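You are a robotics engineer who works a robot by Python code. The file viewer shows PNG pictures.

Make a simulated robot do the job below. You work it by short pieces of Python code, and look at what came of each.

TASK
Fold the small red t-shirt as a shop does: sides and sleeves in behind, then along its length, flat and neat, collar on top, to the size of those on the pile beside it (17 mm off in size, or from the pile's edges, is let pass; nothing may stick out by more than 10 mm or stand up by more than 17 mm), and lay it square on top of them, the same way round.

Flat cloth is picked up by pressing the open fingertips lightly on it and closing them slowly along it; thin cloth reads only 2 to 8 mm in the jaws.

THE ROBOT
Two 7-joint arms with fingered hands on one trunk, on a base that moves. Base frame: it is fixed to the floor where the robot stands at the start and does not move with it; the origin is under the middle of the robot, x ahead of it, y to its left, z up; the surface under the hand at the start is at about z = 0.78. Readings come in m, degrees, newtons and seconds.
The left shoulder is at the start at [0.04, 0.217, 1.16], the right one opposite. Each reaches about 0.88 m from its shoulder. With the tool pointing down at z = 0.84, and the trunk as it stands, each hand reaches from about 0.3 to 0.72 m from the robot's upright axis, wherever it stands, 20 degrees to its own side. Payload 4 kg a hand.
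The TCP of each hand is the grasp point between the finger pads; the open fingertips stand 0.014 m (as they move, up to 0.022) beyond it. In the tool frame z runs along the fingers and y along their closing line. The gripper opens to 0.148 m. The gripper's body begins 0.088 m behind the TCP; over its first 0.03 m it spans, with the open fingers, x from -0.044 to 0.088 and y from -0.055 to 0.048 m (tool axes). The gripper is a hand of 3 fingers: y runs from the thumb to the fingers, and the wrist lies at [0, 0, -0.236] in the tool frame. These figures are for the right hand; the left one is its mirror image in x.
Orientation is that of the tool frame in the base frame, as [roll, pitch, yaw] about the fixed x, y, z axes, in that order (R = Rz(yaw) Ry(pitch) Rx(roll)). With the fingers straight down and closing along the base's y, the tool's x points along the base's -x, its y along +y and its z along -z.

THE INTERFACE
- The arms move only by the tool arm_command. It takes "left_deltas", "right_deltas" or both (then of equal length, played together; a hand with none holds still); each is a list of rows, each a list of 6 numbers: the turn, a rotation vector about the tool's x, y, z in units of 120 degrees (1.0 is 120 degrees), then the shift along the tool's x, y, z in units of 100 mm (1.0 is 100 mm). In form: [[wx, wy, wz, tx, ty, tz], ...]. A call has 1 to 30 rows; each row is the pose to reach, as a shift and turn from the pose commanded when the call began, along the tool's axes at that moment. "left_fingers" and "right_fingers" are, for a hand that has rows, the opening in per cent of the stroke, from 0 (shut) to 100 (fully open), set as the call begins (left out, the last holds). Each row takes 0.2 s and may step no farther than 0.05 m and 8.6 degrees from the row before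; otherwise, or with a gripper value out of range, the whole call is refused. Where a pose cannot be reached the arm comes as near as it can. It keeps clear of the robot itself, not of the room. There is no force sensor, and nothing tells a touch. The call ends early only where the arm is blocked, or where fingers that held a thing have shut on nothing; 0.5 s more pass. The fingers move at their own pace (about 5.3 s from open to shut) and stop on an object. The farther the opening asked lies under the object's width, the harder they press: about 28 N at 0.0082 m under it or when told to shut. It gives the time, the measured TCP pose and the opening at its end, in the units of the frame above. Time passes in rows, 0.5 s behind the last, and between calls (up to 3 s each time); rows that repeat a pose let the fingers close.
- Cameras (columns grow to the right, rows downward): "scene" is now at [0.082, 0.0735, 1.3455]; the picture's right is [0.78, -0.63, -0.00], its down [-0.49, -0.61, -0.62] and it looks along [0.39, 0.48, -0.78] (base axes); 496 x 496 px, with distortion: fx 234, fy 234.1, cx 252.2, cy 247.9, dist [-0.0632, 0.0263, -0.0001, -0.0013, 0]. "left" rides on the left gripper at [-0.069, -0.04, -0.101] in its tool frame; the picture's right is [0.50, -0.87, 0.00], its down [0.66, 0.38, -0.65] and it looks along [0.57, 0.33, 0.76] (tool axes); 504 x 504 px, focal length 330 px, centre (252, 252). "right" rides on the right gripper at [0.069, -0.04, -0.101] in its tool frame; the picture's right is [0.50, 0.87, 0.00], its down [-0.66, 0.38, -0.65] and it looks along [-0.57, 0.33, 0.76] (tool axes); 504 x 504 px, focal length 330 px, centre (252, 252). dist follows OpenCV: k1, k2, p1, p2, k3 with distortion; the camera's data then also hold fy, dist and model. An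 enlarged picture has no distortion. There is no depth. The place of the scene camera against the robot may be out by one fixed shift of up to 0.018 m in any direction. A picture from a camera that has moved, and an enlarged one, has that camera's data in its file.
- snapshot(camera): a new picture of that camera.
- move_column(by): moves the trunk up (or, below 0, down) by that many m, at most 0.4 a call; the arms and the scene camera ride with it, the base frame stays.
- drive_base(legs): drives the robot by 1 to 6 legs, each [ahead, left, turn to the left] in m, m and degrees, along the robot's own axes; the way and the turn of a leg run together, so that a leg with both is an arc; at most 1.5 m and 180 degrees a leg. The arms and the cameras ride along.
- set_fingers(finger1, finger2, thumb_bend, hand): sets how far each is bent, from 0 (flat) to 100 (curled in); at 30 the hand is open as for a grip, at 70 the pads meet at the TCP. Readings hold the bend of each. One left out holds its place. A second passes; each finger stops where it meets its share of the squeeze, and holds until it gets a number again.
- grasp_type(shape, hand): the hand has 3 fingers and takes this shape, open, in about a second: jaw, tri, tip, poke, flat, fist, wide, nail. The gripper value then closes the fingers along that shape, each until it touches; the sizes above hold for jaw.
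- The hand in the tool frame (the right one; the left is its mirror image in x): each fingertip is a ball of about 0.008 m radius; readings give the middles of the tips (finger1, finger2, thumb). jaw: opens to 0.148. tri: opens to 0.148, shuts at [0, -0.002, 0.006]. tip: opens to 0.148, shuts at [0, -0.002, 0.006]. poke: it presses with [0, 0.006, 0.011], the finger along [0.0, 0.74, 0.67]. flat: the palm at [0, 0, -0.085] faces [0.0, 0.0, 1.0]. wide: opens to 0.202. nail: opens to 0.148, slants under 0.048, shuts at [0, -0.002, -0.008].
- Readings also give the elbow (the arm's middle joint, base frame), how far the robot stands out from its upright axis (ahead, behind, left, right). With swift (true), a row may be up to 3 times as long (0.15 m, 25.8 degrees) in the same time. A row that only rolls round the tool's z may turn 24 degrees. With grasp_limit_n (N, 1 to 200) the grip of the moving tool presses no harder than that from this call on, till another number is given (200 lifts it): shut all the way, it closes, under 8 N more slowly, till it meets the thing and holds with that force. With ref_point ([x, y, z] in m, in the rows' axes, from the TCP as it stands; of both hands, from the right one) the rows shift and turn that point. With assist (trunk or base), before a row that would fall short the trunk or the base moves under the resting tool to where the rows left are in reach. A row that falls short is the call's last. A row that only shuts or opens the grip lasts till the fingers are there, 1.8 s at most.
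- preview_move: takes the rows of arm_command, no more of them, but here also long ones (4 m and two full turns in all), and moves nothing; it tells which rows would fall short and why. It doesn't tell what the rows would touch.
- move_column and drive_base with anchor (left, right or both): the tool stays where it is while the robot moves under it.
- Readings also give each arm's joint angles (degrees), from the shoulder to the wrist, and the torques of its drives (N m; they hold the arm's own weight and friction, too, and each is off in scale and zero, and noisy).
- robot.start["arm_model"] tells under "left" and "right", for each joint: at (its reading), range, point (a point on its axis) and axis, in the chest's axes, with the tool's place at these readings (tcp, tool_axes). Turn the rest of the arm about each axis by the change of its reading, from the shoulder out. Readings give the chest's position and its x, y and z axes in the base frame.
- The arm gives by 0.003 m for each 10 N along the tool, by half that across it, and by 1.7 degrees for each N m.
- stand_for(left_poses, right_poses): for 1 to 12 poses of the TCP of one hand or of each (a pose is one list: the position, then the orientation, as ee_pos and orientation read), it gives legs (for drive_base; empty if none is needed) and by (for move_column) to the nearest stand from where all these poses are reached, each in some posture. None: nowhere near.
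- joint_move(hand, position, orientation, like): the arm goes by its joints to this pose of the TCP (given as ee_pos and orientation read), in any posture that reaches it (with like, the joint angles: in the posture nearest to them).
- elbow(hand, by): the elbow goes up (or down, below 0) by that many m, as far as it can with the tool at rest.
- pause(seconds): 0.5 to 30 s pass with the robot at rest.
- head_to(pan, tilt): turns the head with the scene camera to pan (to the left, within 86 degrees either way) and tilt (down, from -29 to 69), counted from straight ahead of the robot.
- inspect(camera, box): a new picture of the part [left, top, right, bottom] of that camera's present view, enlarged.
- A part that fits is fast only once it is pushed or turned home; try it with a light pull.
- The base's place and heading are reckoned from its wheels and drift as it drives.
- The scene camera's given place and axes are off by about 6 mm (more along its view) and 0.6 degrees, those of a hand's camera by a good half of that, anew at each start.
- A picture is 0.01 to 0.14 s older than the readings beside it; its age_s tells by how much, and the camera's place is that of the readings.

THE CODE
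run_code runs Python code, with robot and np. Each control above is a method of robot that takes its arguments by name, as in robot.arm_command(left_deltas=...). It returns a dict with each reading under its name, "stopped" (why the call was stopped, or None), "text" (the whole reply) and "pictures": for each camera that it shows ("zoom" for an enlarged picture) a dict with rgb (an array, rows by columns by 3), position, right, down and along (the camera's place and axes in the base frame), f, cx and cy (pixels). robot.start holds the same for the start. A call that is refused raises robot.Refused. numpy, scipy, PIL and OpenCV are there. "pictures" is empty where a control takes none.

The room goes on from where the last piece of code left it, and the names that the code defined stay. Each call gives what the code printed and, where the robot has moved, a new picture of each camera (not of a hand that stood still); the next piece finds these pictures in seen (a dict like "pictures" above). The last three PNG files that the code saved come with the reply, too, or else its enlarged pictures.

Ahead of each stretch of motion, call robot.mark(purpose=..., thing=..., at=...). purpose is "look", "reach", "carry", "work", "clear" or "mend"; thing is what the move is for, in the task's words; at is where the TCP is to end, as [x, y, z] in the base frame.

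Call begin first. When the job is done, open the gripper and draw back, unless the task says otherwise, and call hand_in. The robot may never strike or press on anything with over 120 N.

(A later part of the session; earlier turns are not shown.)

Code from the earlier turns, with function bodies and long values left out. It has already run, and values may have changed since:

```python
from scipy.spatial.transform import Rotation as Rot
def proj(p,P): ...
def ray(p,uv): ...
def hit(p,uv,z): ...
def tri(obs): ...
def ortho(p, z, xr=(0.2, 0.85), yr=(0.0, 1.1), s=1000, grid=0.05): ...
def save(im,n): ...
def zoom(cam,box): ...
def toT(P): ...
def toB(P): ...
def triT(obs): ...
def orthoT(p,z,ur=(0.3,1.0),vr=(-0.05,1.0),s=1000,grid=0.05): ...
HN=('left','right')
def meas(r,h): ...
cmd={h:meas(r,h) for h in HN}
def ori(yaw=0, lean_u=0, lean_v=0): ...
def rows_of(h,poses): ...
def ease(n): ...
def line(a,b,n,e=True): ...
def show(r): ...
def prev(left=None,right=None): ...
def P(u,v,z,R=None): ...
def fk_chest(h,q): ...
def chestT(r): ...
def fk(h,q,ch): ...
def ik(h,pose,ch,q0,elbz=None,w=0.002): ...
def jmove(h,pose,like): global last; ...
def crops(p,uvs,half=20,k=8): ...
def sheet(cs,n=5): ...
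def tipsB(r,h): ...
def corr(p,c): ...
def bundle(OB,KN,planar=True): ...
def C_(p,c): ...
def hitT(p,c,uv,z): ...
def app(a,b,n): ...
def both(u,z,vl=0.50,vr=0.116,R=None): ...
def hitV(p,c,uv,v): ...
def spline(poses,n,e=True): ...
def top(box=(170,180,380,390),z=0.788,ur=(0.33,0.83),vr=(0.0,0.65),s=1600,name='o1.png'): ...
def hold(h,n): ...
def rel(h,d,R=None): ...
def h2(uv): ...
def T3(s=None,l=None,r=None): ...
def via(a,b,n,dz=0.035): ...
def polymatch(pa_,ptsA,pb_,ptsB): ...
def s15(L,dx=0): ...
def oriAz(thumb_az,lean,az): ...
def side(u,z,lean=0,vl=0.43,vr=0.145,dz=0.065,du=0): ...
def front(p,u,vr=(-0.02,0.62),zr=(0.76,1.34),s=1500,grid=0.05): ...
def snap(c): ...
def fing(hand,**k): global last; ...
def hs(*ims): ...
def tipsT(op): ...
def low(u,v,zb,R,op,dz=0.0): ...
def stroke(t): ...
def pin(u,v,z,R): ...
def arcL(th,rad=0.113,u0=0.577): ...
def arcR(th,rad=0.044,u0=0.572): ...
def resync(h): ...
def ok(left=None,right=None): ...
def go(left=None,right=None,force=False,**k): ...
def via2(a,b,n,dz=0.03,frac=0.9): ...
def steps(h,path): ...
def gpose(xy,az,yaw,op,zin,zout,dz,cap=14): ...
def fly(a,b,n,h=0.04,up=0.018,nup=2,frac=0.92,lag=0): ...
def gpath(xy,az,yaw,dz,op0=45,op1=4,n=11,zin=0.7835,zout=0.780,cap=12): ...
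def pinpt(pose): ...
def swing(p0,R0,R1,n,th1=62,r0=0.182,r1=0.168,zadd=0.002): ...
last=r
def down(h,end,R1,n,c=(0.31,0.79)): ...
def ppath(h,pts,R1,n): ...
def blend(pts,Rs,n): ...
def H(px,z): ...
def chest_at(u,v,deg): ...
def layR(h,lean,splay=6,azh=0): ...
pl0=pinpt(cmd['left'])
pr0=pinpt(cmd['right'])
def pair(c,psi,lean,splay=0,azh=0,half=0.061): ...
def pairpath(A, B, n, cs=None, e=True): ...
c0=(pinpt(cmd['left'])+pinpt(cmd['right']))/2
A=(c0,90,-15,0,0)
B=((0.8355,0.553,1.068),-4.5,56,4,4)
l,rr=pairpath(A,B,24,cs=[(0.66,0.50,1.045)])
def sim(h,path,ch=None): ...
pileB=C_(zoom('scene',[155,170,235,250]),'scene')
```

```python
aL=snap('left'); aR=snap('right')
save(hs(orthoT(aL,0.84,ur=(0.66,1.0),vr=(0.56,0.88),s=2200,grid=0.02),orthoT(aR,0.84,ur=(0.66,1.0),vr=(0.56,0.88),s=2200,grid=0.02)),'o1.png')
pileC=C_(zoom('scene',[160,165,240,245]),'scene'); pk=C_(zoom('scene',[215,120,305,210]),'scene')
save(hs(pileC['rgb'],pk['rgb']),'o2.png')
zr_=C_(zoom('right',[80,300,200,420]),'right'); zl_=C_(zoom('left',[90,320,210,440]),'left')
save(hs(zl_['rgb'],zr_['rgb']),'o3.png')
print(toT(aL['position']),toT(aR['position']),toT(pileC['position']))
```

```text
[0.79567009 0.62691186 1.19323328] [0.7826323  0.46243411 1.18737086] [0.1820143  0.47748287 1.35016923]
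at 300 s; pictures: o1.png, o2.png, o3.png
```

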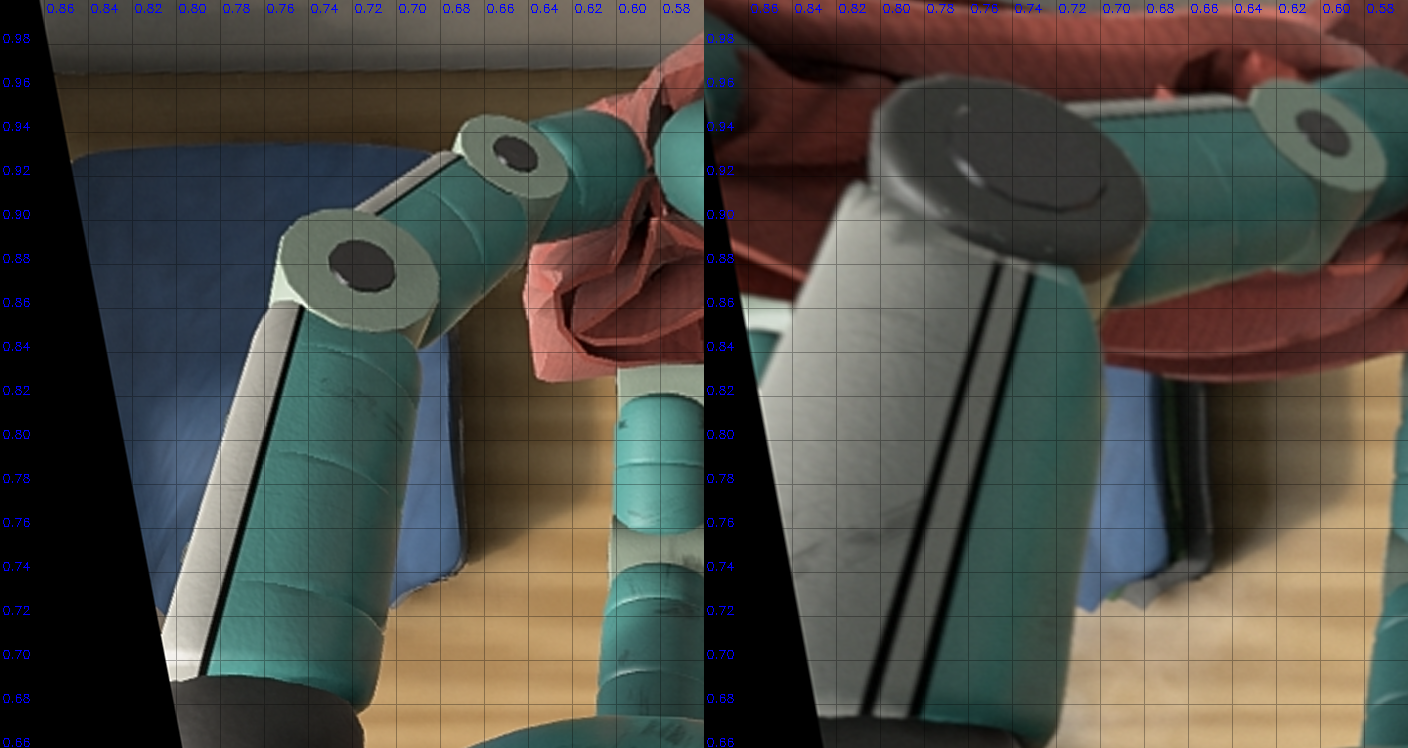

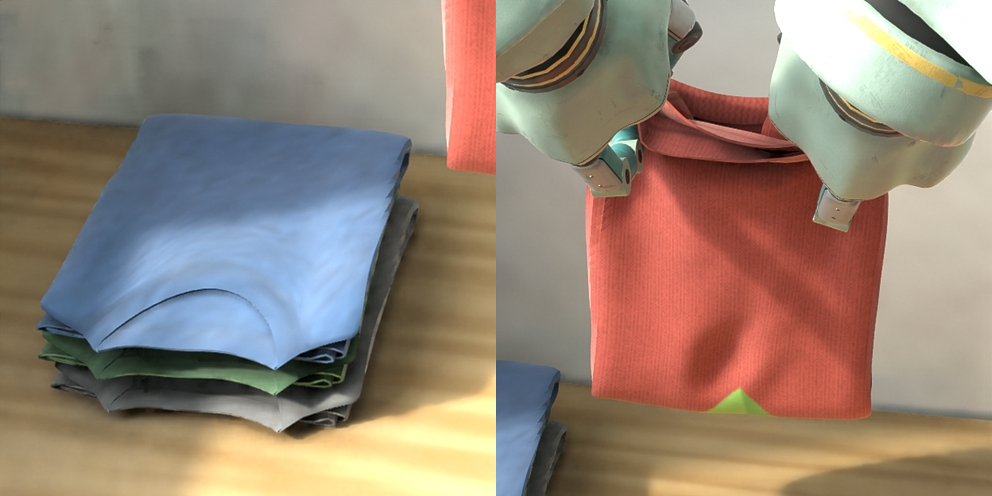

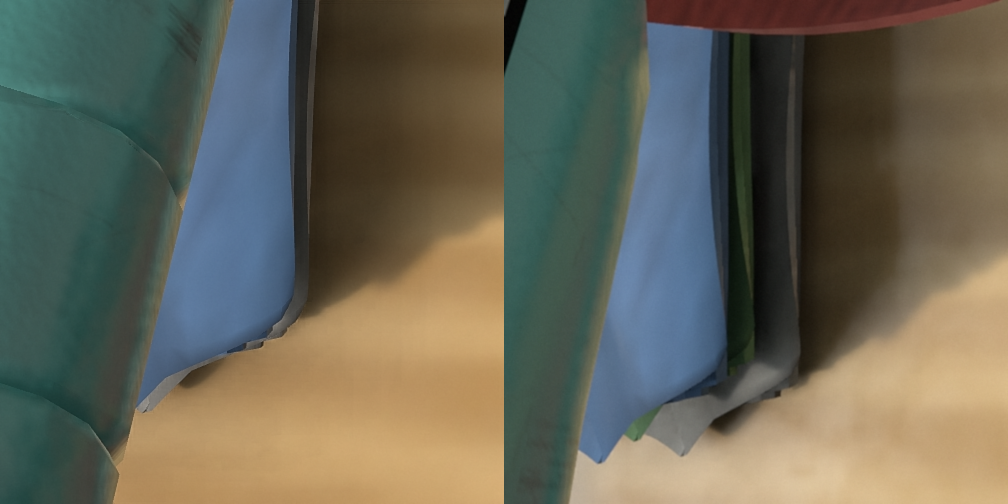

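```python
print('blue R neck',triT([(pileC,(279,368)),(zl_,(138,408)),(zr_,(96,462))]),triT([(zl_,(138,408)),(zr_,(96,462))]))
print('green R neck',triT([(pileC,(277,394)),(zr_,(132,440))]))
print('grey R neck',triT([(pileC,(279,431)),(zl_,(146,411)),(zr_,(180,456))]))
for z in (0.826,0.83,0.835): print(z,toT(hit(pileC,(97,351),z)).round(4),toT(hit(pileC,(279,368),z)).round(4),toT(hit(pileC,(200,289),z+0.012)).round(4))
for z in (0.835,0.84,0.845,0.85): print(z,'far',toT(hit(pileC,(260,118),z)).round(4),toT(hit(aL,(100,206),z)).round(4),'left',toT(hit(pileC,(41,303),z-0.012)).round(4),toT(hit(pileC,(141,122),z)).round(4),'right',toT(hit(pileC,(362,330),z-0.012)).round(4),toT(hit(pileC,(411,143),z)).round(4))
for u in (0.825,0.835,0.845):
    d=lambda px:(lambda a,b:(a+(b-a)*(u-a[0])/(b[0]-a[0])).round(4))(toT(hit(pk,px,1.0)),toT(hit(pk,px,0.8)))
    print(u,d((97,395)),d((373,416)),d((243,413)))
```

```text
blue R neck (array([0.7206, 0.7073, 0.8327]), array([0.0025, 0.0036, 0.0012])) (array([0.7227, 0.7022, 0.8416]), array([0.0013, 0.0013]))
green R neck (array([0.7216, 0.7138, 0.8111]), array([0.0008, 0.0008]))
grey R neck (array([0.7132, 0.7119, 0.7907]), array([0.0022, 0.0011, 0.0013]))
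0.826 [0.7255 0.8148 0.826 ] [0.7272 0.7128 0.826 ] [0.7712 0.7691 0.838 ]
0.83 [0.7214 0.8122 0.83  ] [0.723 0.711 0.83 ] [0.7666 0.7668 0.842 ]
0.835 [0.7162 0.809  0.835 ] [0.7178 0.7087 0.835 ] [0.7608 0.7639 0.847 ]
0.835 far [0.9456 0.7866 0.835 ] [0.9364 0.7506 0.835 ] left [0.7628 0.8629 0.823 ] [0.9295 0.8604 0.835 ] right [0.7676 0.6771 0.823 ] [0.9329 0.6848 0.835 ]
0.84 far [0.9382 0.7836 0.84  ] [0.9344 0.7489 0.84  ] left [0.7573 0.8592 0.828 ] [0.9223 0.8566 0.84  ] right [0.7621 0.6752 0.828 ] [0.9256 0.6828 0.84  ]
0.845 far [0.9307 0.7806 0.845 ] [0.9324 0.7471 0.845 ] left [0.7518 0.8556 0.833 ] [0.915  0.8529 0.845 ] right [0.7565 0.6733 0.833 ] [0.9183 0.6808 0.845 ]
0.85 far [0.9233 0.7776 0.85  ] [0.9305 0.7454 0.85  ] left [0.7463 0.8519 0.838 ] [0.9078 0.8492 0.85  ] right [0.751  0.6714 0.838 ] [0.9111 0.6788 0.85  ]
0.825 [0.825  0.6353 0.896 ] [0.825  0.465  0.8988] [0.825  0.544  0.8925]
0.835 [0.835  0.6377 0.8889] [0.835  0.4648 0.8918] [0.835  0.5451 0.8853]
0.845 [0.845  0.6402 0.8818] [0.845  0.4646 0.8848] [0.845  0.5461 0.8782]
at 300 s; pictures: none, as the robot has not moved
```

```python
r=robot.drive_base(legs=[[0.014,0.131,6]]); last=r; resync('left'); resync('right'); show(r)
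print(np.degrees(np.arctan2(chestT(r)[1][1,0],chestT(r)[1][0,0])))
aL=snap('left'); aR=snap('right')
save(hs(orthoT(aL,0.838,ur=(0.66,1.0),vr=(0.60,0.92),s=2200,grid=0.02),orthoT(aR,0.838,ur=(0.66,1.0),vr=(0.60,0.92),s=2200,grid=0.02)),'o1.png')
pileD=C_(zoom('scene',[205,130,315,240]),'scene'); save(pileD['rgb'],'o2.png'); save(orthoT(pileD,0.835,ur=(0.66,1.0),vr=(0.62,0.92),s=2800,grid=0.02),'o3.png')
```

```text
t 301.5 stopped None
left pos [0.8207 0.8331 1.0707] err mm [0.  0.  0.3] rot err [0. 0. 0.] open 0.0046 bend [69.0, 67.0, 69.0]
   q [103.4, 26.2, -104.2, 77.0, -141.6, 58.5, -1.4] tau [22.0, 0.17, 7.15, -0.82, -0.86, -0.46, 0.19] elbow [0.393 0.988 1.224]
   tips [[-0.0072, 0.0053, 0.0069], [0.0135, 0.0044, 0.0054], [-0.0003, -0.0097, 0.006]]
right pos [0.823  0.7086 1.0712] err mm [-1.1 -0.7  1.4] rot err [0. 0. 0.] open 0.0048 bend [70.0, 68.0, 68.0]
   q [104.6, 4.1, -107.2, 66.1, -142.5, 64.4, 12.5] tau [29.31, 5.26, 7.77, -3.72, -1.3, -0.16, 0.15] elbow [0.481 0.428 1.236]
   tips [[0.0072, 0.0039, 0.0069], [-0.0106, 0.0058, 0.0048], [-0.0005, -0.0103, 0.006]]
out [0.8, 0.28, 0.43, 0.29] chest [0.069 0.6   1.152] trunk [-0.323, 0.183]
6.426051178866381
at 303 s; pictures: scene, right, left, o1.png, o2.png, o3.png
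```

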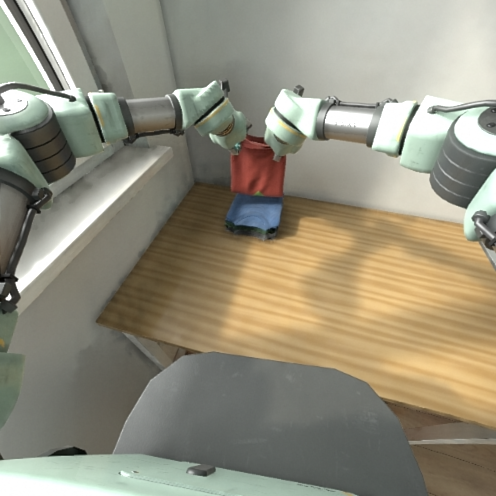

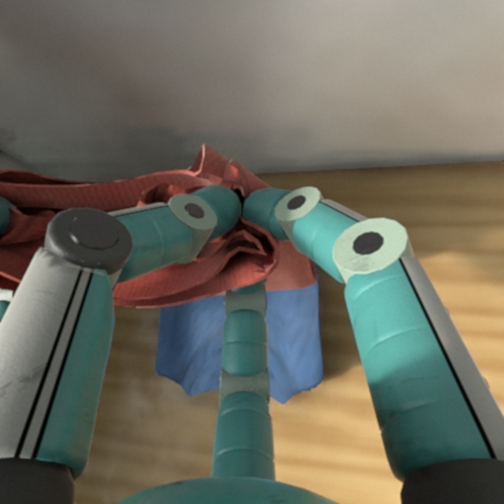

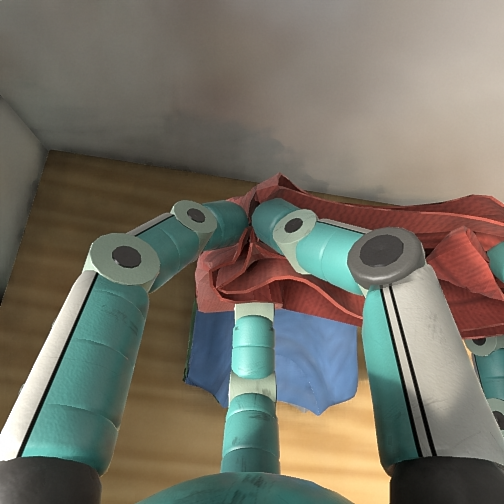

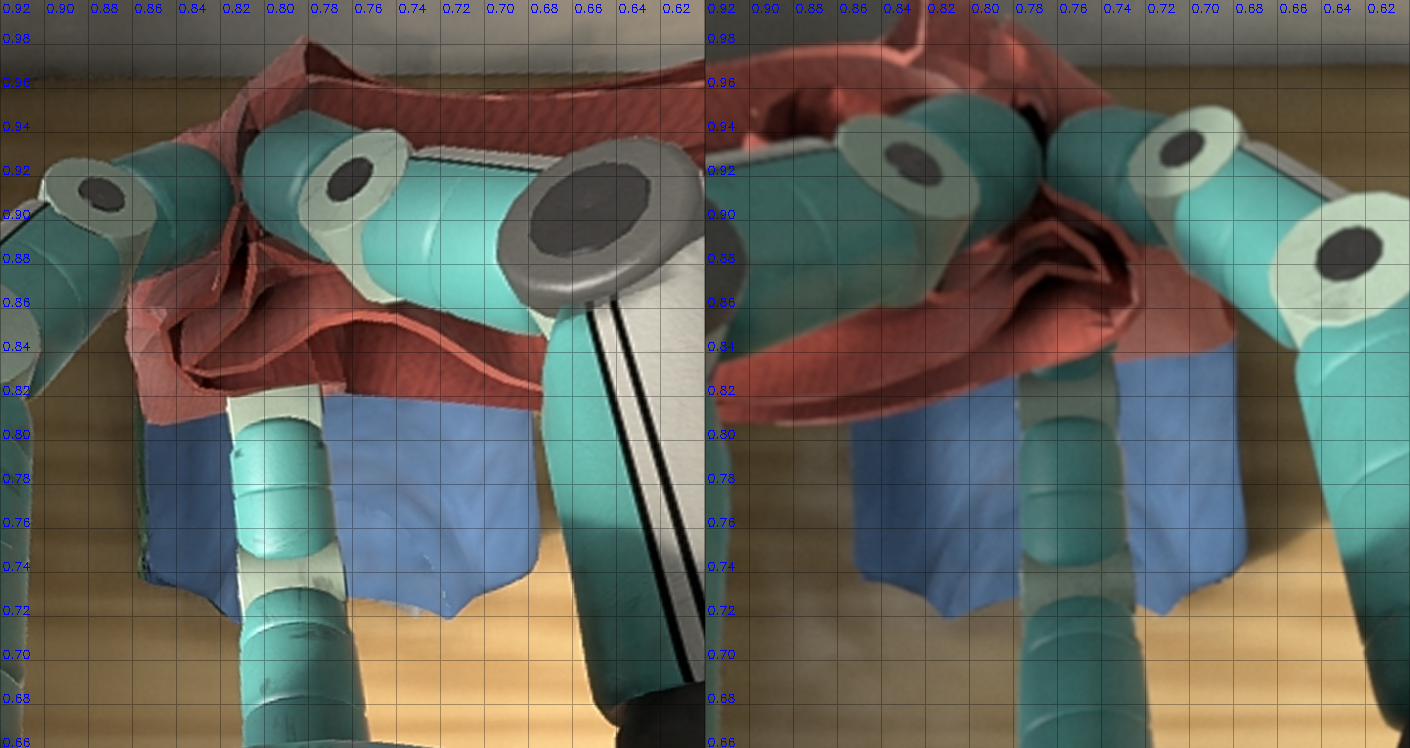

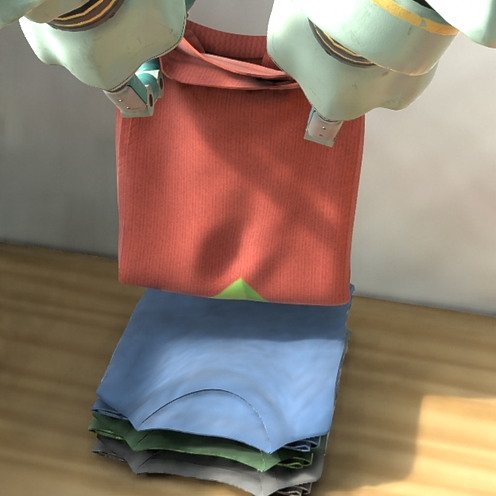

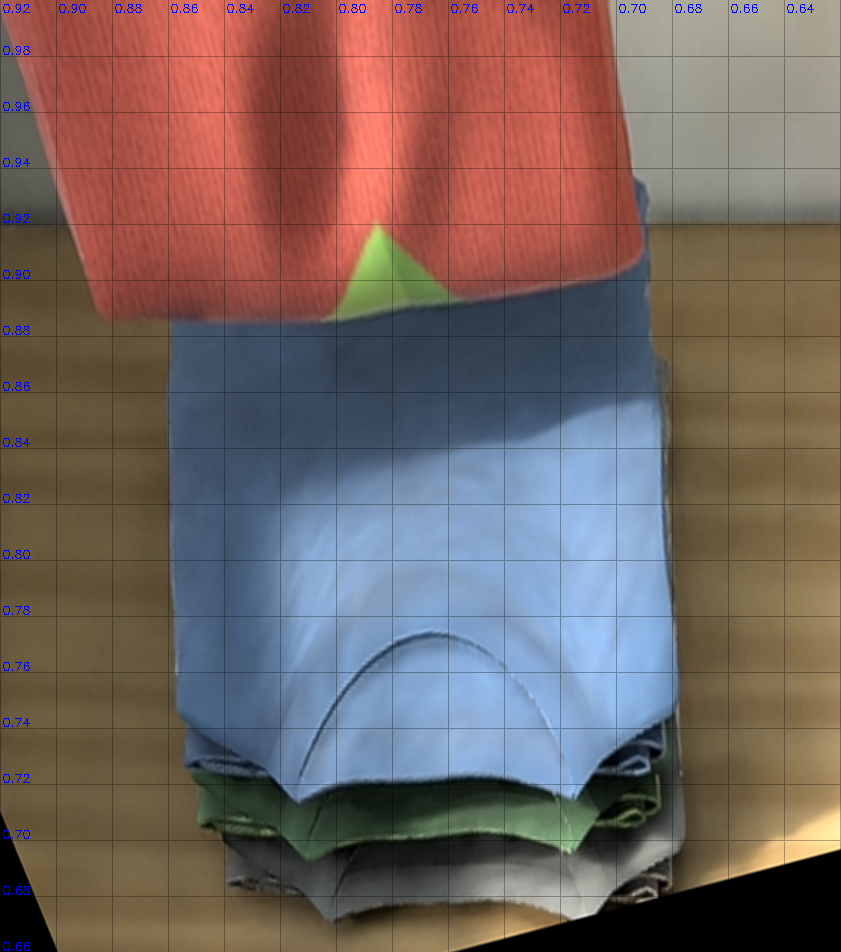

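```python
zl_=C_(zoom('left',[170,230,380,440]),'left'); zr_=C_(zoom('right',[135,220,345,430]),'right')
save(hs(zl_['rgb'],zr_['rgb']),'o1.png')
pileE=C_(zoom('scene',[218,170,293,245]),'scene'); save(pileE['rgb'],'o2.png')
```

```text
at 303 s; pictures: o1.png, o2.png
```

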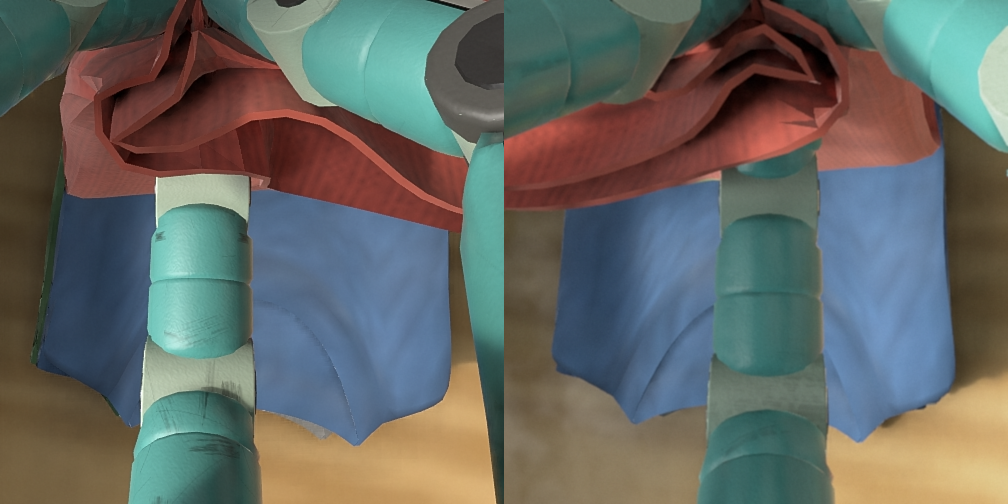

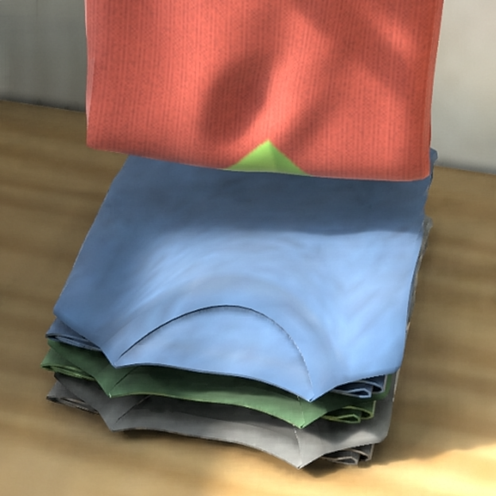

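```python
print('R neck',triT([(pileE,(310,401)),(zl_,(357,444)),(zr_,(357,442))]))
print('L neck',triT([(pileE,(113,366)),(zl_,(131,427)),(zr_,(129,423))]))
print('R sh',triT([(pileE,(401,366)),(zl_,(444,398)),(zr_,(447,390))]))
print('L sh',triT([(pileE,(53,316)),(zl_,(41,364)),(zr_,(50,360))]))
print('red bottom L',triT([(pileE,(88,145)),(zl_,(68,194))]))
print('red bottom R',triT([(pileE,(428,177)),(zr_,(428,155))]))
print(pinpt(cmd['left']),pinpt(cmd['right']))
print('wall',toT(hit(aL,(120,158),0.78)),toT(hit(aR,(450,165),0.78)))
```

```text
R neck (array([0.7181, 0.7136, 0.8314]), array([0.0023, 0.0005, 0.0021]))
L neck (array([0.716 , 0.8129, 0.8329]), array([0.0023, 0.0015, 0.0015]))
R sh (array([0.7425, 0.6767, 0.8406]), array([0.0011, 0.0024, 0.0017]))
L sh (array([0.7386, 0.8525, 0.8371]), array([0.0015, 0.0021, 0.0026]))
red bottom L (array([0.8018, 0.851 , 0.8984]), array([0.0008, 0.0008]))
red bottom R (array([0.8305, 0.6827, 0.8904]), array([0.0002, 0.0002]))
[0.82562835 0.83331652 1.06705438] [0.82900145 0.71031172 1.06648248]
wall [0.99614764 0.99069569 0.78      ] [1.00090875 0.52073945 0.78      ]
at 303 s; pictures: none, as the robot has not moved
```

```python
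cc=(pinpt(cmd['left'])+pinpt(cmd['right']))/2; print(cc)
A=(cc,1.9,56,4,4)
print([np.degrees(Rot.from_matrix(pair(*A)[h][1]@cmd[h][1].T).magnitude()).round(1) for h in HN])
import io,contextlib
for lean in (66,74,82):
  for u in (0.935,0.945):
    for splay,azh in((4,10),(8,12),(8,16)):
        B=((u,0.771,1.02),-5,lean,splay,azh)
        l,rr=pairpath(A,B,10)
        t=robot.preview_move(left_deltas=rows_of('left',l),right_deltas=rows_of('right',rr))['text']
        sl_,sr_=sim('left',l)[-1],sim('right',rr)[-1]
        print(lean,u,splay,azh,'OK' if t.startswith('every') else t[:130].replace('\n',' '),'\n    ',sl_,sr_)
```

```text
[0.8273149  0.77181412 1.06676843]
[np.float64(0.2), np.float64(0.2)]
66 0.935 4 10 OK 
     ([88, 6, -97, 26, -128, 28, -20], 0.0, [0.44, 0.86, 1.14]) ([87, -15, -99, 11, -137, 33, -2], 0.0032, [0.46, 0.55, 1.13])
66 0.935 8 12 OK 
     ([88, 6, -95, 26, -123, 27, -26], 0.0, [0.44, 0.87, 1.14]) ([88, -8, -99, 21, -135, 29, 0], 0.0, [0.47, 0.51, 1.13])
66 0.935 8 16 OK 
     ([89, 5, -98, 26, -133, 30, -16], 0.0, [0.44, 0.86, 1.14]) ([88, -5, -98, 25, -132, 26, -3], 0.0, [0.48, 0.49, 1.13])
66 0.945 4 10 left hand would fall short: row 10 (row 10: the arm is stretched; short by 0.006 m and 0.0 degrees; no clear posture reaches the l 
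     ([87, -1, -89, 11, -116, 25, -41], 0.004, [0.45, 0.82, 1.13]) ([87, -14, -97, 11, -138, 32, -2], 0.0114, [0.46, 0.54, 1.13])
66 0.945 8 12 left hand would fall short: row 10 (row 10: the arm is stretched; short by 0.006 m and 0.0 degrees; no clear posture reaches the l 
     ([87, 0, -86, 11, -111, 25, -48], 0.0042, [0.45, 0.83, 1.13]) ([87, -12, -92, 11, -128, 26, -13], 0.0062, [0.46, 0.53, 1.13])
66 0.945 8 16 left hand would fall short: row 10 (row 10: the arm is stretched; short by 0.006 m and 0.0 degrees; no clear posture reaches the l 
     ([87, -2, -91, 11, -121, 26, -35], 0.0041, [0.45, 0.82, 1.13]) ([86, -11, -89, 11, -119, 22, -24], 0.0044, [0.47, 0.52, 1.13])
74 0.935 4 10 OK 
     ([86, 10, -96, 36, -159, 25, 10], 0.0, [0.44, 0.89, 1.12]) ([87, -11, -106, 23, -160, 34, 26], 0.0, [0.47, 0.52, 1.12])
74 0.935 8 12 OK 
     ([86, 11, -95, 35, -155, 22, 7], 0.0, [0.44, 0.89, 1.12]) ([88, -5, -109, 31, -161, 29, 32], 0.0, [0.48, 0.49, 1.13])
74 0.935 8 16 OK 
     ([87, 9, -99, 35, -161, 28, 15], 0.0, [0.44, 0.88, 1.12]) ([88, -3, -108, 33, -161, 24, 34], 0.0, [0.48, 0.47, 1.13])
74 0.945 4 10 right hand would fall short: row 10 (row 10: the arm is stretched; short by 0.004 m and 0.0 degrees; the last pose is in reach wit 
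     ([85, 5, -96, 25, -148, 19, 2], 0.0, [0.44, 0.86, 1.12]) ([85, -15, -103, 11, -154, 27, 18], 0.0051, [0.46, 0.55, 1.11])
74 0.945 8 12 OK 
     ([86, 6, -97, 25, -140, 16, -3], 0.0, [0.44, 0.86, 1.12]) ([85, -11, -100, 15, -151, 21, 16], 0.0001, [0.47, 0.53, 1.11])
74 0.945 8 16 OK 
     ([85, 4, -97, 24, -152, 22, 6], 0.0, [0.44, 0.85, 1.12]) ([85, -7, -100, 20, -151, 18, 17], 0.0, [0.47, 0.5, 1.12])
82 0.935 4 10 left hand would fall short: row 7, 8, 9, 10 (row 7: joint 5 at its end (1 is at the shoulder); short by 0.014 m and 3.0 degrees; a 
     ([83, -4, -144, 5, -161, 4, 71], 0.0165, [0.44, 0.81, 1.09]) ([90, -14, -142, 25, -161, 34, 60], 0.0, [0.47, 0.53, 1.13])
82 0.935 8 12 left hand would fall short: row 7, 8, 9, 10 (row 7: joint 5 at its end (1 is at the shoulder); short by 0.013 m and 3.0 degrees; a 
     ([70, -2, -8, 26, -161, 15, -71], 0.0116, [0.43, 0.84, 1.05]) ([88, -14, -144, 19, -161, 22, 67], 0.0091, [0.46, 0.53, 1.11])
82 0.935 8 16 left hand would fall short: row 7, 8, 9, 10 (row 7: joint 5 at its end (1 is at the shoulder); short by 0.013 m and 3.0 degrees; a 
     ([83, -5, -144, 5, -161, 7, 69], 0.0161, [0.44, 0.81, 1.08]) ([82, -15, -144, 5, -161, 8, 72], 0.0119, [0.45, 0.54, 1.08])
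82 0.945 4 10 left hand would fall short: row 7, 8, 9, 10 (row 7: joint 5 at its end (1 is at the shoulder); short by 0.012 m and 2.0 degrees; a 
     ([83, -4, -144, 5, -161, 4, 71], 0.0068, [0.44, 0.81, 1.09]) ([84, -16, -130, 11, -160, 26, 49], 0.0036, [0.45, 0.55, 1.1])
82 0.945 8 12 left hand would fall short: row 7, 8, 9, 10 (row 7: joint 5 at its end (1 is at the shoulder); short by 0.011 m and 2.0 degrees; a 
     ([74, -3, -12, 17, -161, 10, -65], 0.0062, [0.44, 0.83, 1.08]) ([86, -14, -144, 14, -161, 19, 68], 0.0015, [0.46, 0.53, 1.1])
82 0.945 8 16 left hand would fall short: row 7, 8, 9, 10 (row 7: joint 5 at its end (1 is at the shoulder); short by 0.008 m and 2.0 degrees; a 
     ([83, -5, -144, 5, -161, 7, 69], 0.0063, [0.44, 0.81, 1.08]) ([83, -15, -144, 5, -161, 8, 72], 0.0029, [0.46, 0.54, 1.08])
at 303 s; pictures: scene
```

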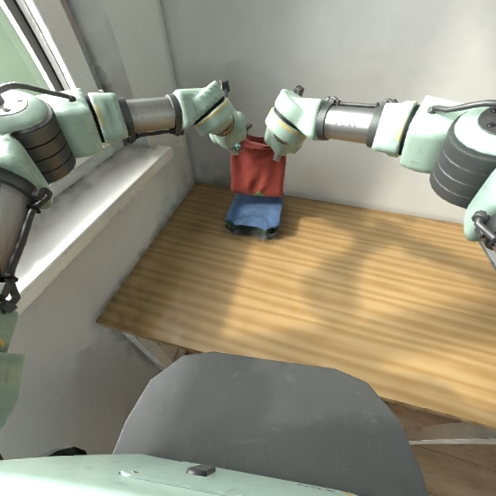

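```python
B=((0.937,0.771,1.04),-5,72,7,11)
l,rr=pairpath(A,B,13)
r=go(left=l,right=rr); A=B
zl_=C_(zoom('left',[120,190,420,490]),'left'); zr_=C_(zoom('right',[90,190,390,490]),'right')
save(hs(zl_['rgb'],zr_['rgb']),'o1.png')
pileF=C_(zoom('scene',[213,150,303,240]),'scene'); save(pileF['rgb'],'o2.png')
```

```text
t 306.9 stopped None
left pos [0.9398 0.8297 1.043 ] err mm [ 3.2 -2.2  1.2] rot err [ 0.3 -0.1  0.2] open 0.0046 bend [69.0, 67.0, 69.0]
   q [88.7, 10.0, -96.1, 35.1, -144.4, 25.3, -3.1] tau [24.49, 1.01, 3.87, -0.11, -0.48, -0.51, 0.16] elbow [0.437 0.891 1.141]
   tips [[-0.0072, 0.0053, 0.0069], [0.0134, 0.0042, 0.0064], [-0.0003, -0.0097, 0.006]]
right pos [0.9242 0.7053 1.0436] err mm [-1.9 -3.6  2.4] rot err [-0.1 -0.1 -0.2] open 0.0048 bend [70.0, 68.0, 68.0]
   q [91.4, -4.1, -107.3, 35.0, -156.0, 35.7, 24.4] tau [32.04, 4.47, 5.02, -3.46, -1.05, -0.12, 0.11] elbow [0.48  0.48  1.152]
   tips [[0.0072, 0.0039, 0.0069], [-0.0106, 0.0058, 0.0048], [-0.0005, -0.0103, 0.006]]
out [0.92, 0.28, 0.32, 0.28] chest [0.069 0.597 1.151] trunk [-0.323, 0.183]
["left joints allow a turn about the tool's z of: [220.0, -210.0]", "right joints allow a turn about the tool's z of: [160.0, -220.0]"]
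at 307 s; pictures: scene, right, left, o1.png, o2.png
```

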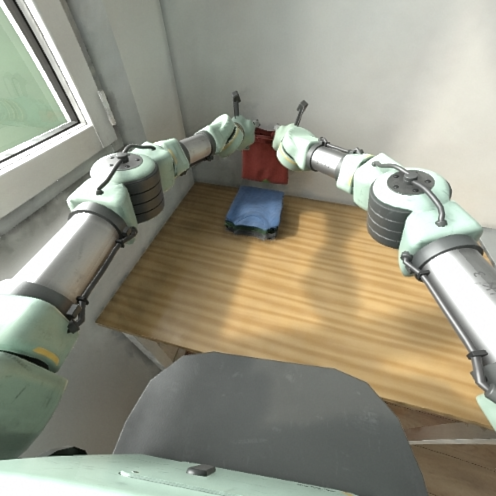

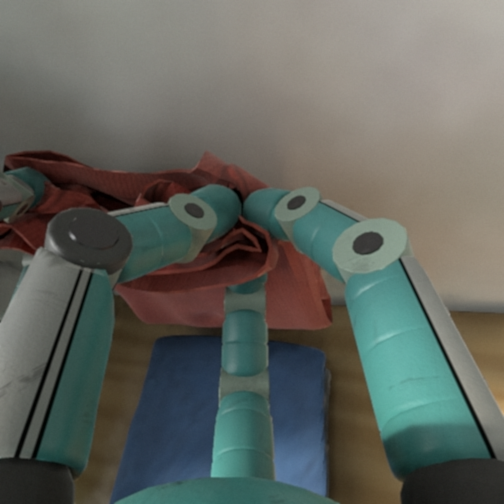

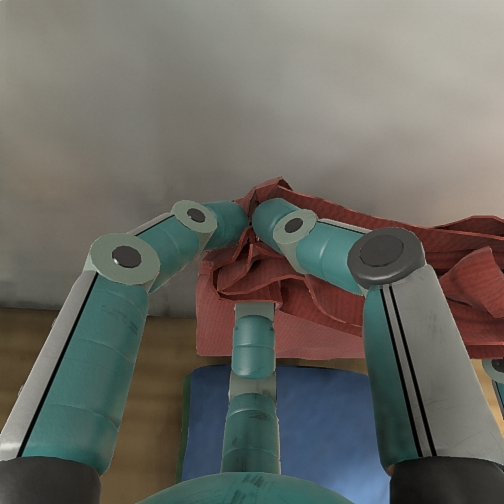

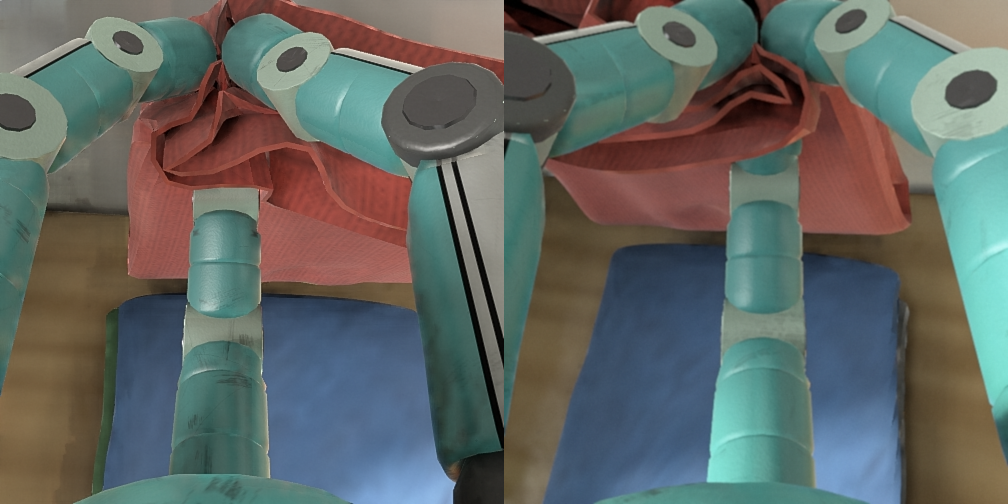

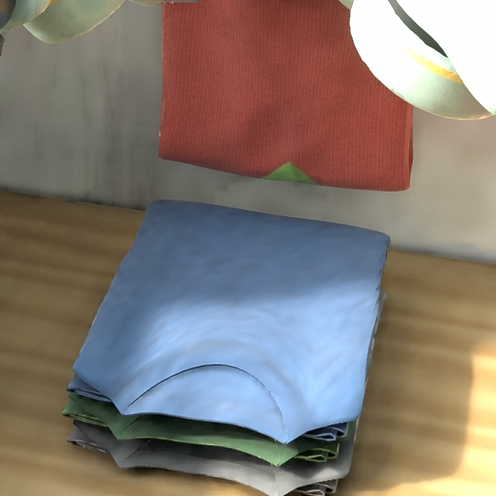

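```python
print('red bottom L',triT([(pileF,(159,156)),(zl_,(129,274))]),triT([(pileF,(159,156)),(zr_,(88,221))]))
print('red bottom R',triT([(pileF,(408,188)),(zr_,(404,228))]))
print('blue far L',triT([(pileF,(151,202)),(zl_,(122,302)),(zr_,(113,249))]))
print('blue far R',triT([(pileF,(387,235)),(zr_,(392,271))]))
aL=snap('left'); aR=snap('right')
save(hs(orthoT(aL,0.842,ur=(0.78,1.0),vr=(0.62,0.90),s=2600,grid=0.02),orthoT(aR,0.842,ur=(0.78,1.0),vr=(0.62,0.90),s=2600,grid=0.02)),'o1.png')
print(toT(aL['position']),toT(aR['position']))
```

```text
red bottom L (array([0.9341, 0.853 , 0.8715]), array([0.0013, 0.0013])) (array([0.9366, 0.8552, 0.8697]), array([0.0001, 0.0001]))
red bottom R (array([0.9475, 0.6808, 0.8662]), array([0.0018, 0.0018]))
blue far L (array([0.9293, 0.8569, 0.8359]), array([0.003 , 0.0017, 0.002 ]))
blue far R (array([0.9332, 0.6887, 0.8365]), array([0.0028, 0.0028]))
[0.86702832 0.83888212 1.14928359] [0.8566934  0.66510073 1.14232643]
at 307 s; pictures: o1.png
```

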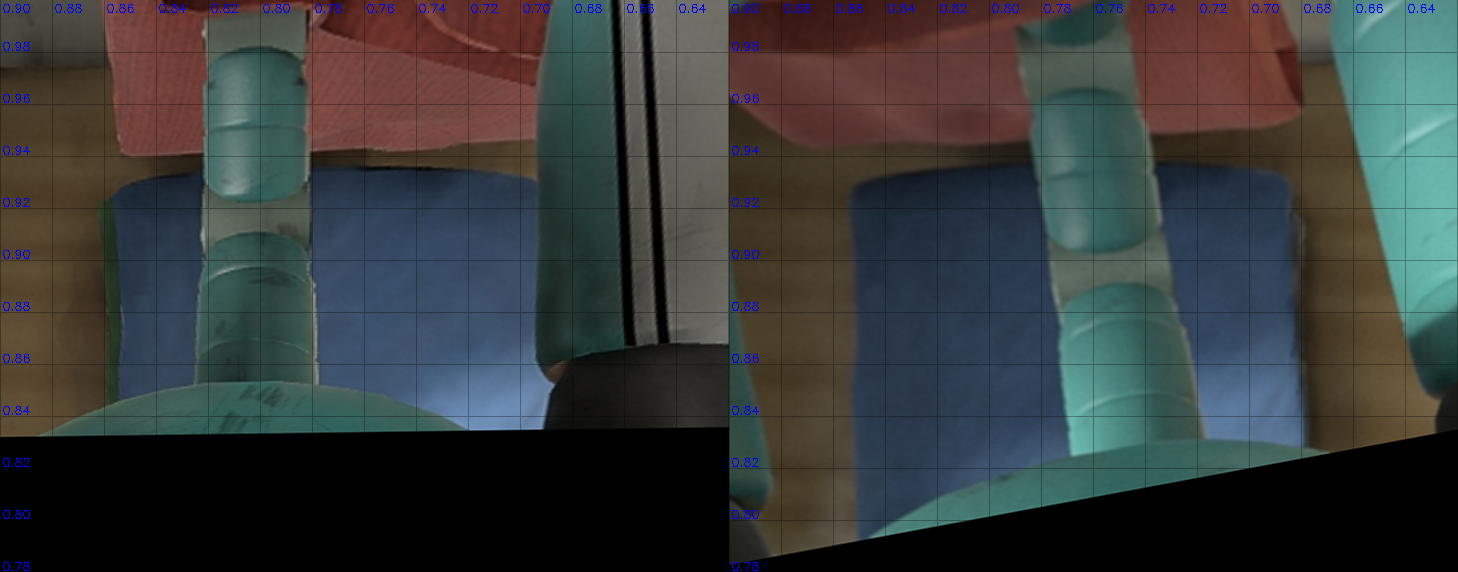

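```python
robot.mark(purpose='carry',thing='folded red t-shirt, onto the pile',at=list(toB([0.755,0.827,0.872])))
B1=((0.931,0.774,1.014),-7,70,7,11); B2=((0.850,0.771,0.946),-2,56,6,6)
l1,r1=pairpath(A,B1,4)
sv=dict(cmd); cmd['left']=l1[-1]; cmd['right']=r1[-1]; l2,r2=pairpath(B1,B2,11); cmd.update(sv)
print(sim('left',l1+l2)[-1],sim('right',r1+r2)[-1])
r=go(left=l1+l2,right=r1+r2); A=B2
pileF=C_(zoom('scene',[208,150,308,250]),'scene'); save(pileF['rgb'],'o2.png')
aL=snap('left'); aR=snap('right')
save(hs(orthoT(aL,0.85,ur=(0.70,1.0),vr=(0.62,0.90),s=2400,grid=0.02),orthoT(aR,0.85,ur=(0.70,1.0),vr=(0.62,0.90),s=2400,grid=0.02)),'o1.png')
```

```text
([88, 24, -102, 65, -146, 43, -1], 0.0, [0.41, 0.97, 1.14]) ([91, 0, -111, 56, -150, 53, 23], 0.0, [0.49, 0.45, 1.15])
t 311.3 stopped None
left pos [0.8474 0.8299 0.9509] err mm [ 0.3 -2.2  1.5] rot err [ 0.   0.1 -0.2] open 0.0046 bend [69.0, 67.0, 69.0]
   q [88.6, 23.8, -101.0, 66.7, -146.8, 44.8, -0.7] tau [23.27, 1.52, 6.19, 0.05, -0.58, -0.37, 0.14] elbow [0.408 0.973 1.139]
   tips [[-0.0072, 0.0053, 0.0069], [0.0133, 0.0052, 0.0059], [-0.0003, -0.0097, 0.006]]
right pos [0.8413 0.7056 0.9509] err mm [-1.7 -3.3  2.2] rot err [-0.1 -0.  -0. ] open 0.0046 bend [70.0, 68.0, 68.0]
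   q [93.7, 1.5, -114.2, 59.5, -149.9, 53.2, 27.1] tau [28.94, 3.76, 7.81, -4.06, -0.91, -0.21, 0.07] elbow [0.488 0.444 1.164]
   tips [[0.0072, 0.0039, 0.0069], [-0.0106, 0.0058, 0.0048], [-0.0005, -0.0103, 0.006]]
out [0.83, 0.28, 0.41, 0.28] chest [0.069 0.598 1.152] trunk [-0.323, 0.183]
["left joints allow a turn about the tool's z of: [220.0, -200.0]", "right joints allow a turn about the tool's z of: [160.0, -220.0]"]
at 311 s; pictures: scene, right, left, o2.png, o1.png
```

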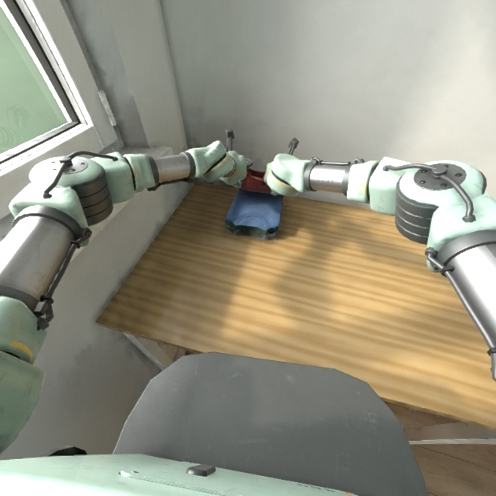

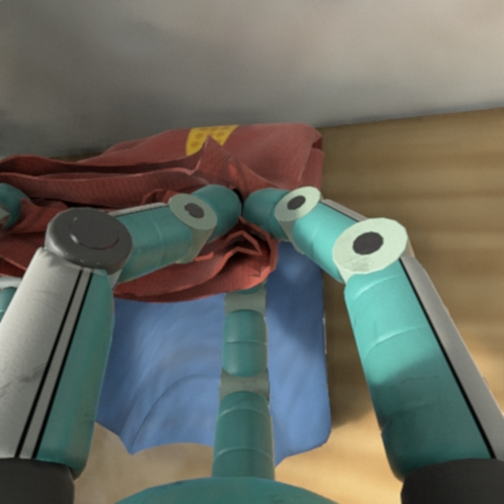

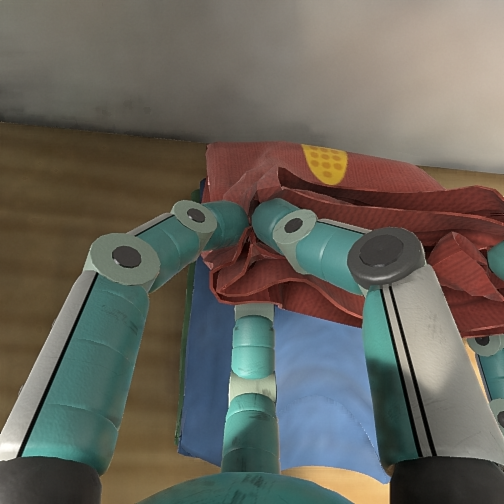

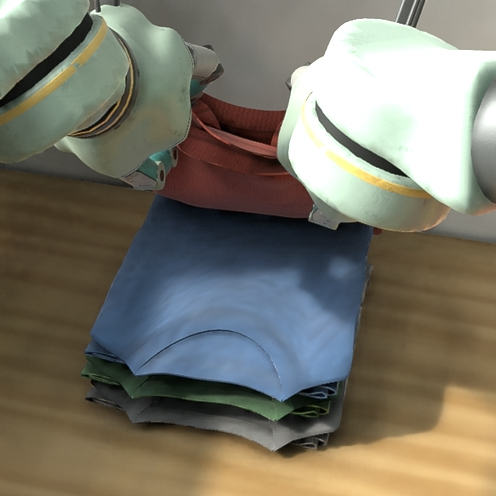

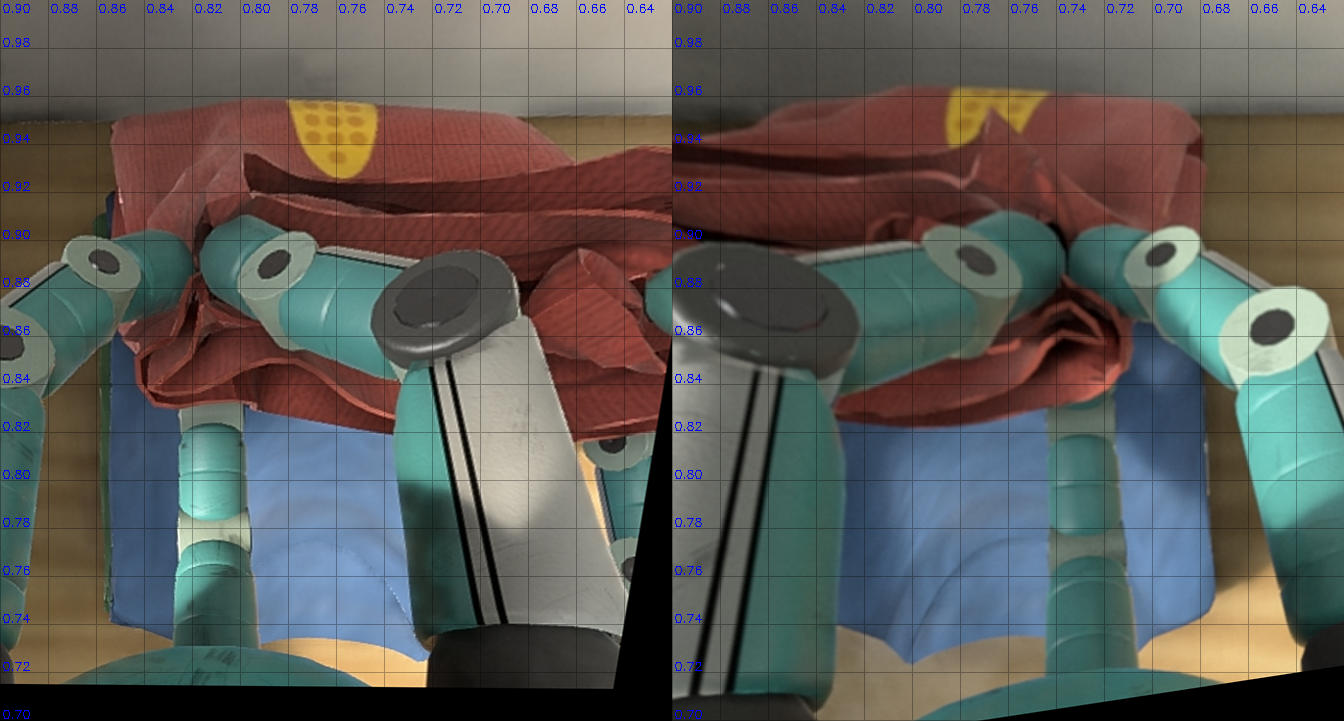

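```python
B3=((0.770,0.767,0.878),1.5,38,4,1)
l,rr=pairpath(A,B3,11)
print(sim('left',l)[-1],sim('right',rr)[-1])
r=go(left=l,right=rr); A=B3
pileF=C_(zoom('scene',[208,150,308,250]),'scene'); save(pileF['rgb'],'o2.png')
aL=snap('left'); aR=snap('right')
save(hs(orthoT(aL,0.858,ur=(0.68,1.0),vr=(0.62,0.90),s=2400,grid=0.02),orthoT(aR,0.858,ur=(0.68,1.0),vr=(0.62,0.90),s=2400,grid=0.02)),'o1.png')
print(toT(aL['position']),toT(aR['position']))
```

```text
([89, 27, -105, 76, -133, 55, -7], 0.0, [0.4, 0.99, 1.14]) ([93, 0, -115, 62, -132, 62, 14], 0.0, [0.49, 0.45, 1.16])
t 314.0 stopped None
left pos [0.7643 0.8259 0.8844] err mm [-0.4 -2.3  1.7] rot err [ 0.2 -0.  -0. ] open 0.0046 bend [69.0, 67.0, 69.0]
   q [90.7, 27.3, -106.5, 77.8, -133.6, 56.3, -5.7] tau [21.62, 0.52, 6.33, -0.07, -0.51, -0.29, 0.12] elbow [0.398 0.994 1.147]
   tips [[-0.0072, 0.0053, 0.0069], [0.0133, 0.0052, 0.0059], [-0.0003, -0.0097, 0.006]]
right pos [0.7657 0.7026 0.8842] err mm [-2.3 -2.8  2.1] rot err [0.3 0.  0.1] open 0.0046 bend [70.0, 67.0, 68.0]
   q [94.7, 1.0, -116.4, 65.7, -131.7, 61.7, 17.1] tau [28.68, 3.91, 7.88, -3.7, -0.79, -0.03, 0.1] elbow [0.487 0.446 1.168]
   tips [[0.0072, 0.0039, 0.0069], [-0.011, 0.0054, 0.0065], [-0.0005, -0.0103, 0.006]]
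out [0.74, 0.28, 0.44, 0.28] chest [0.069 0.598 1.15 ] trunk [-0.323, 0.183]
["left joints allow a turn about the tool's z of: [190.0, -210.0]", "right joints allow a turn about the tool's z of: [180.0, -200.0]"]
[0.76350247 0.84093063 1.01283487] [0.76446731 0.67723029 1.00775689]
at 315 s; pictures: scene, right, left, o2.png, o1.png
```

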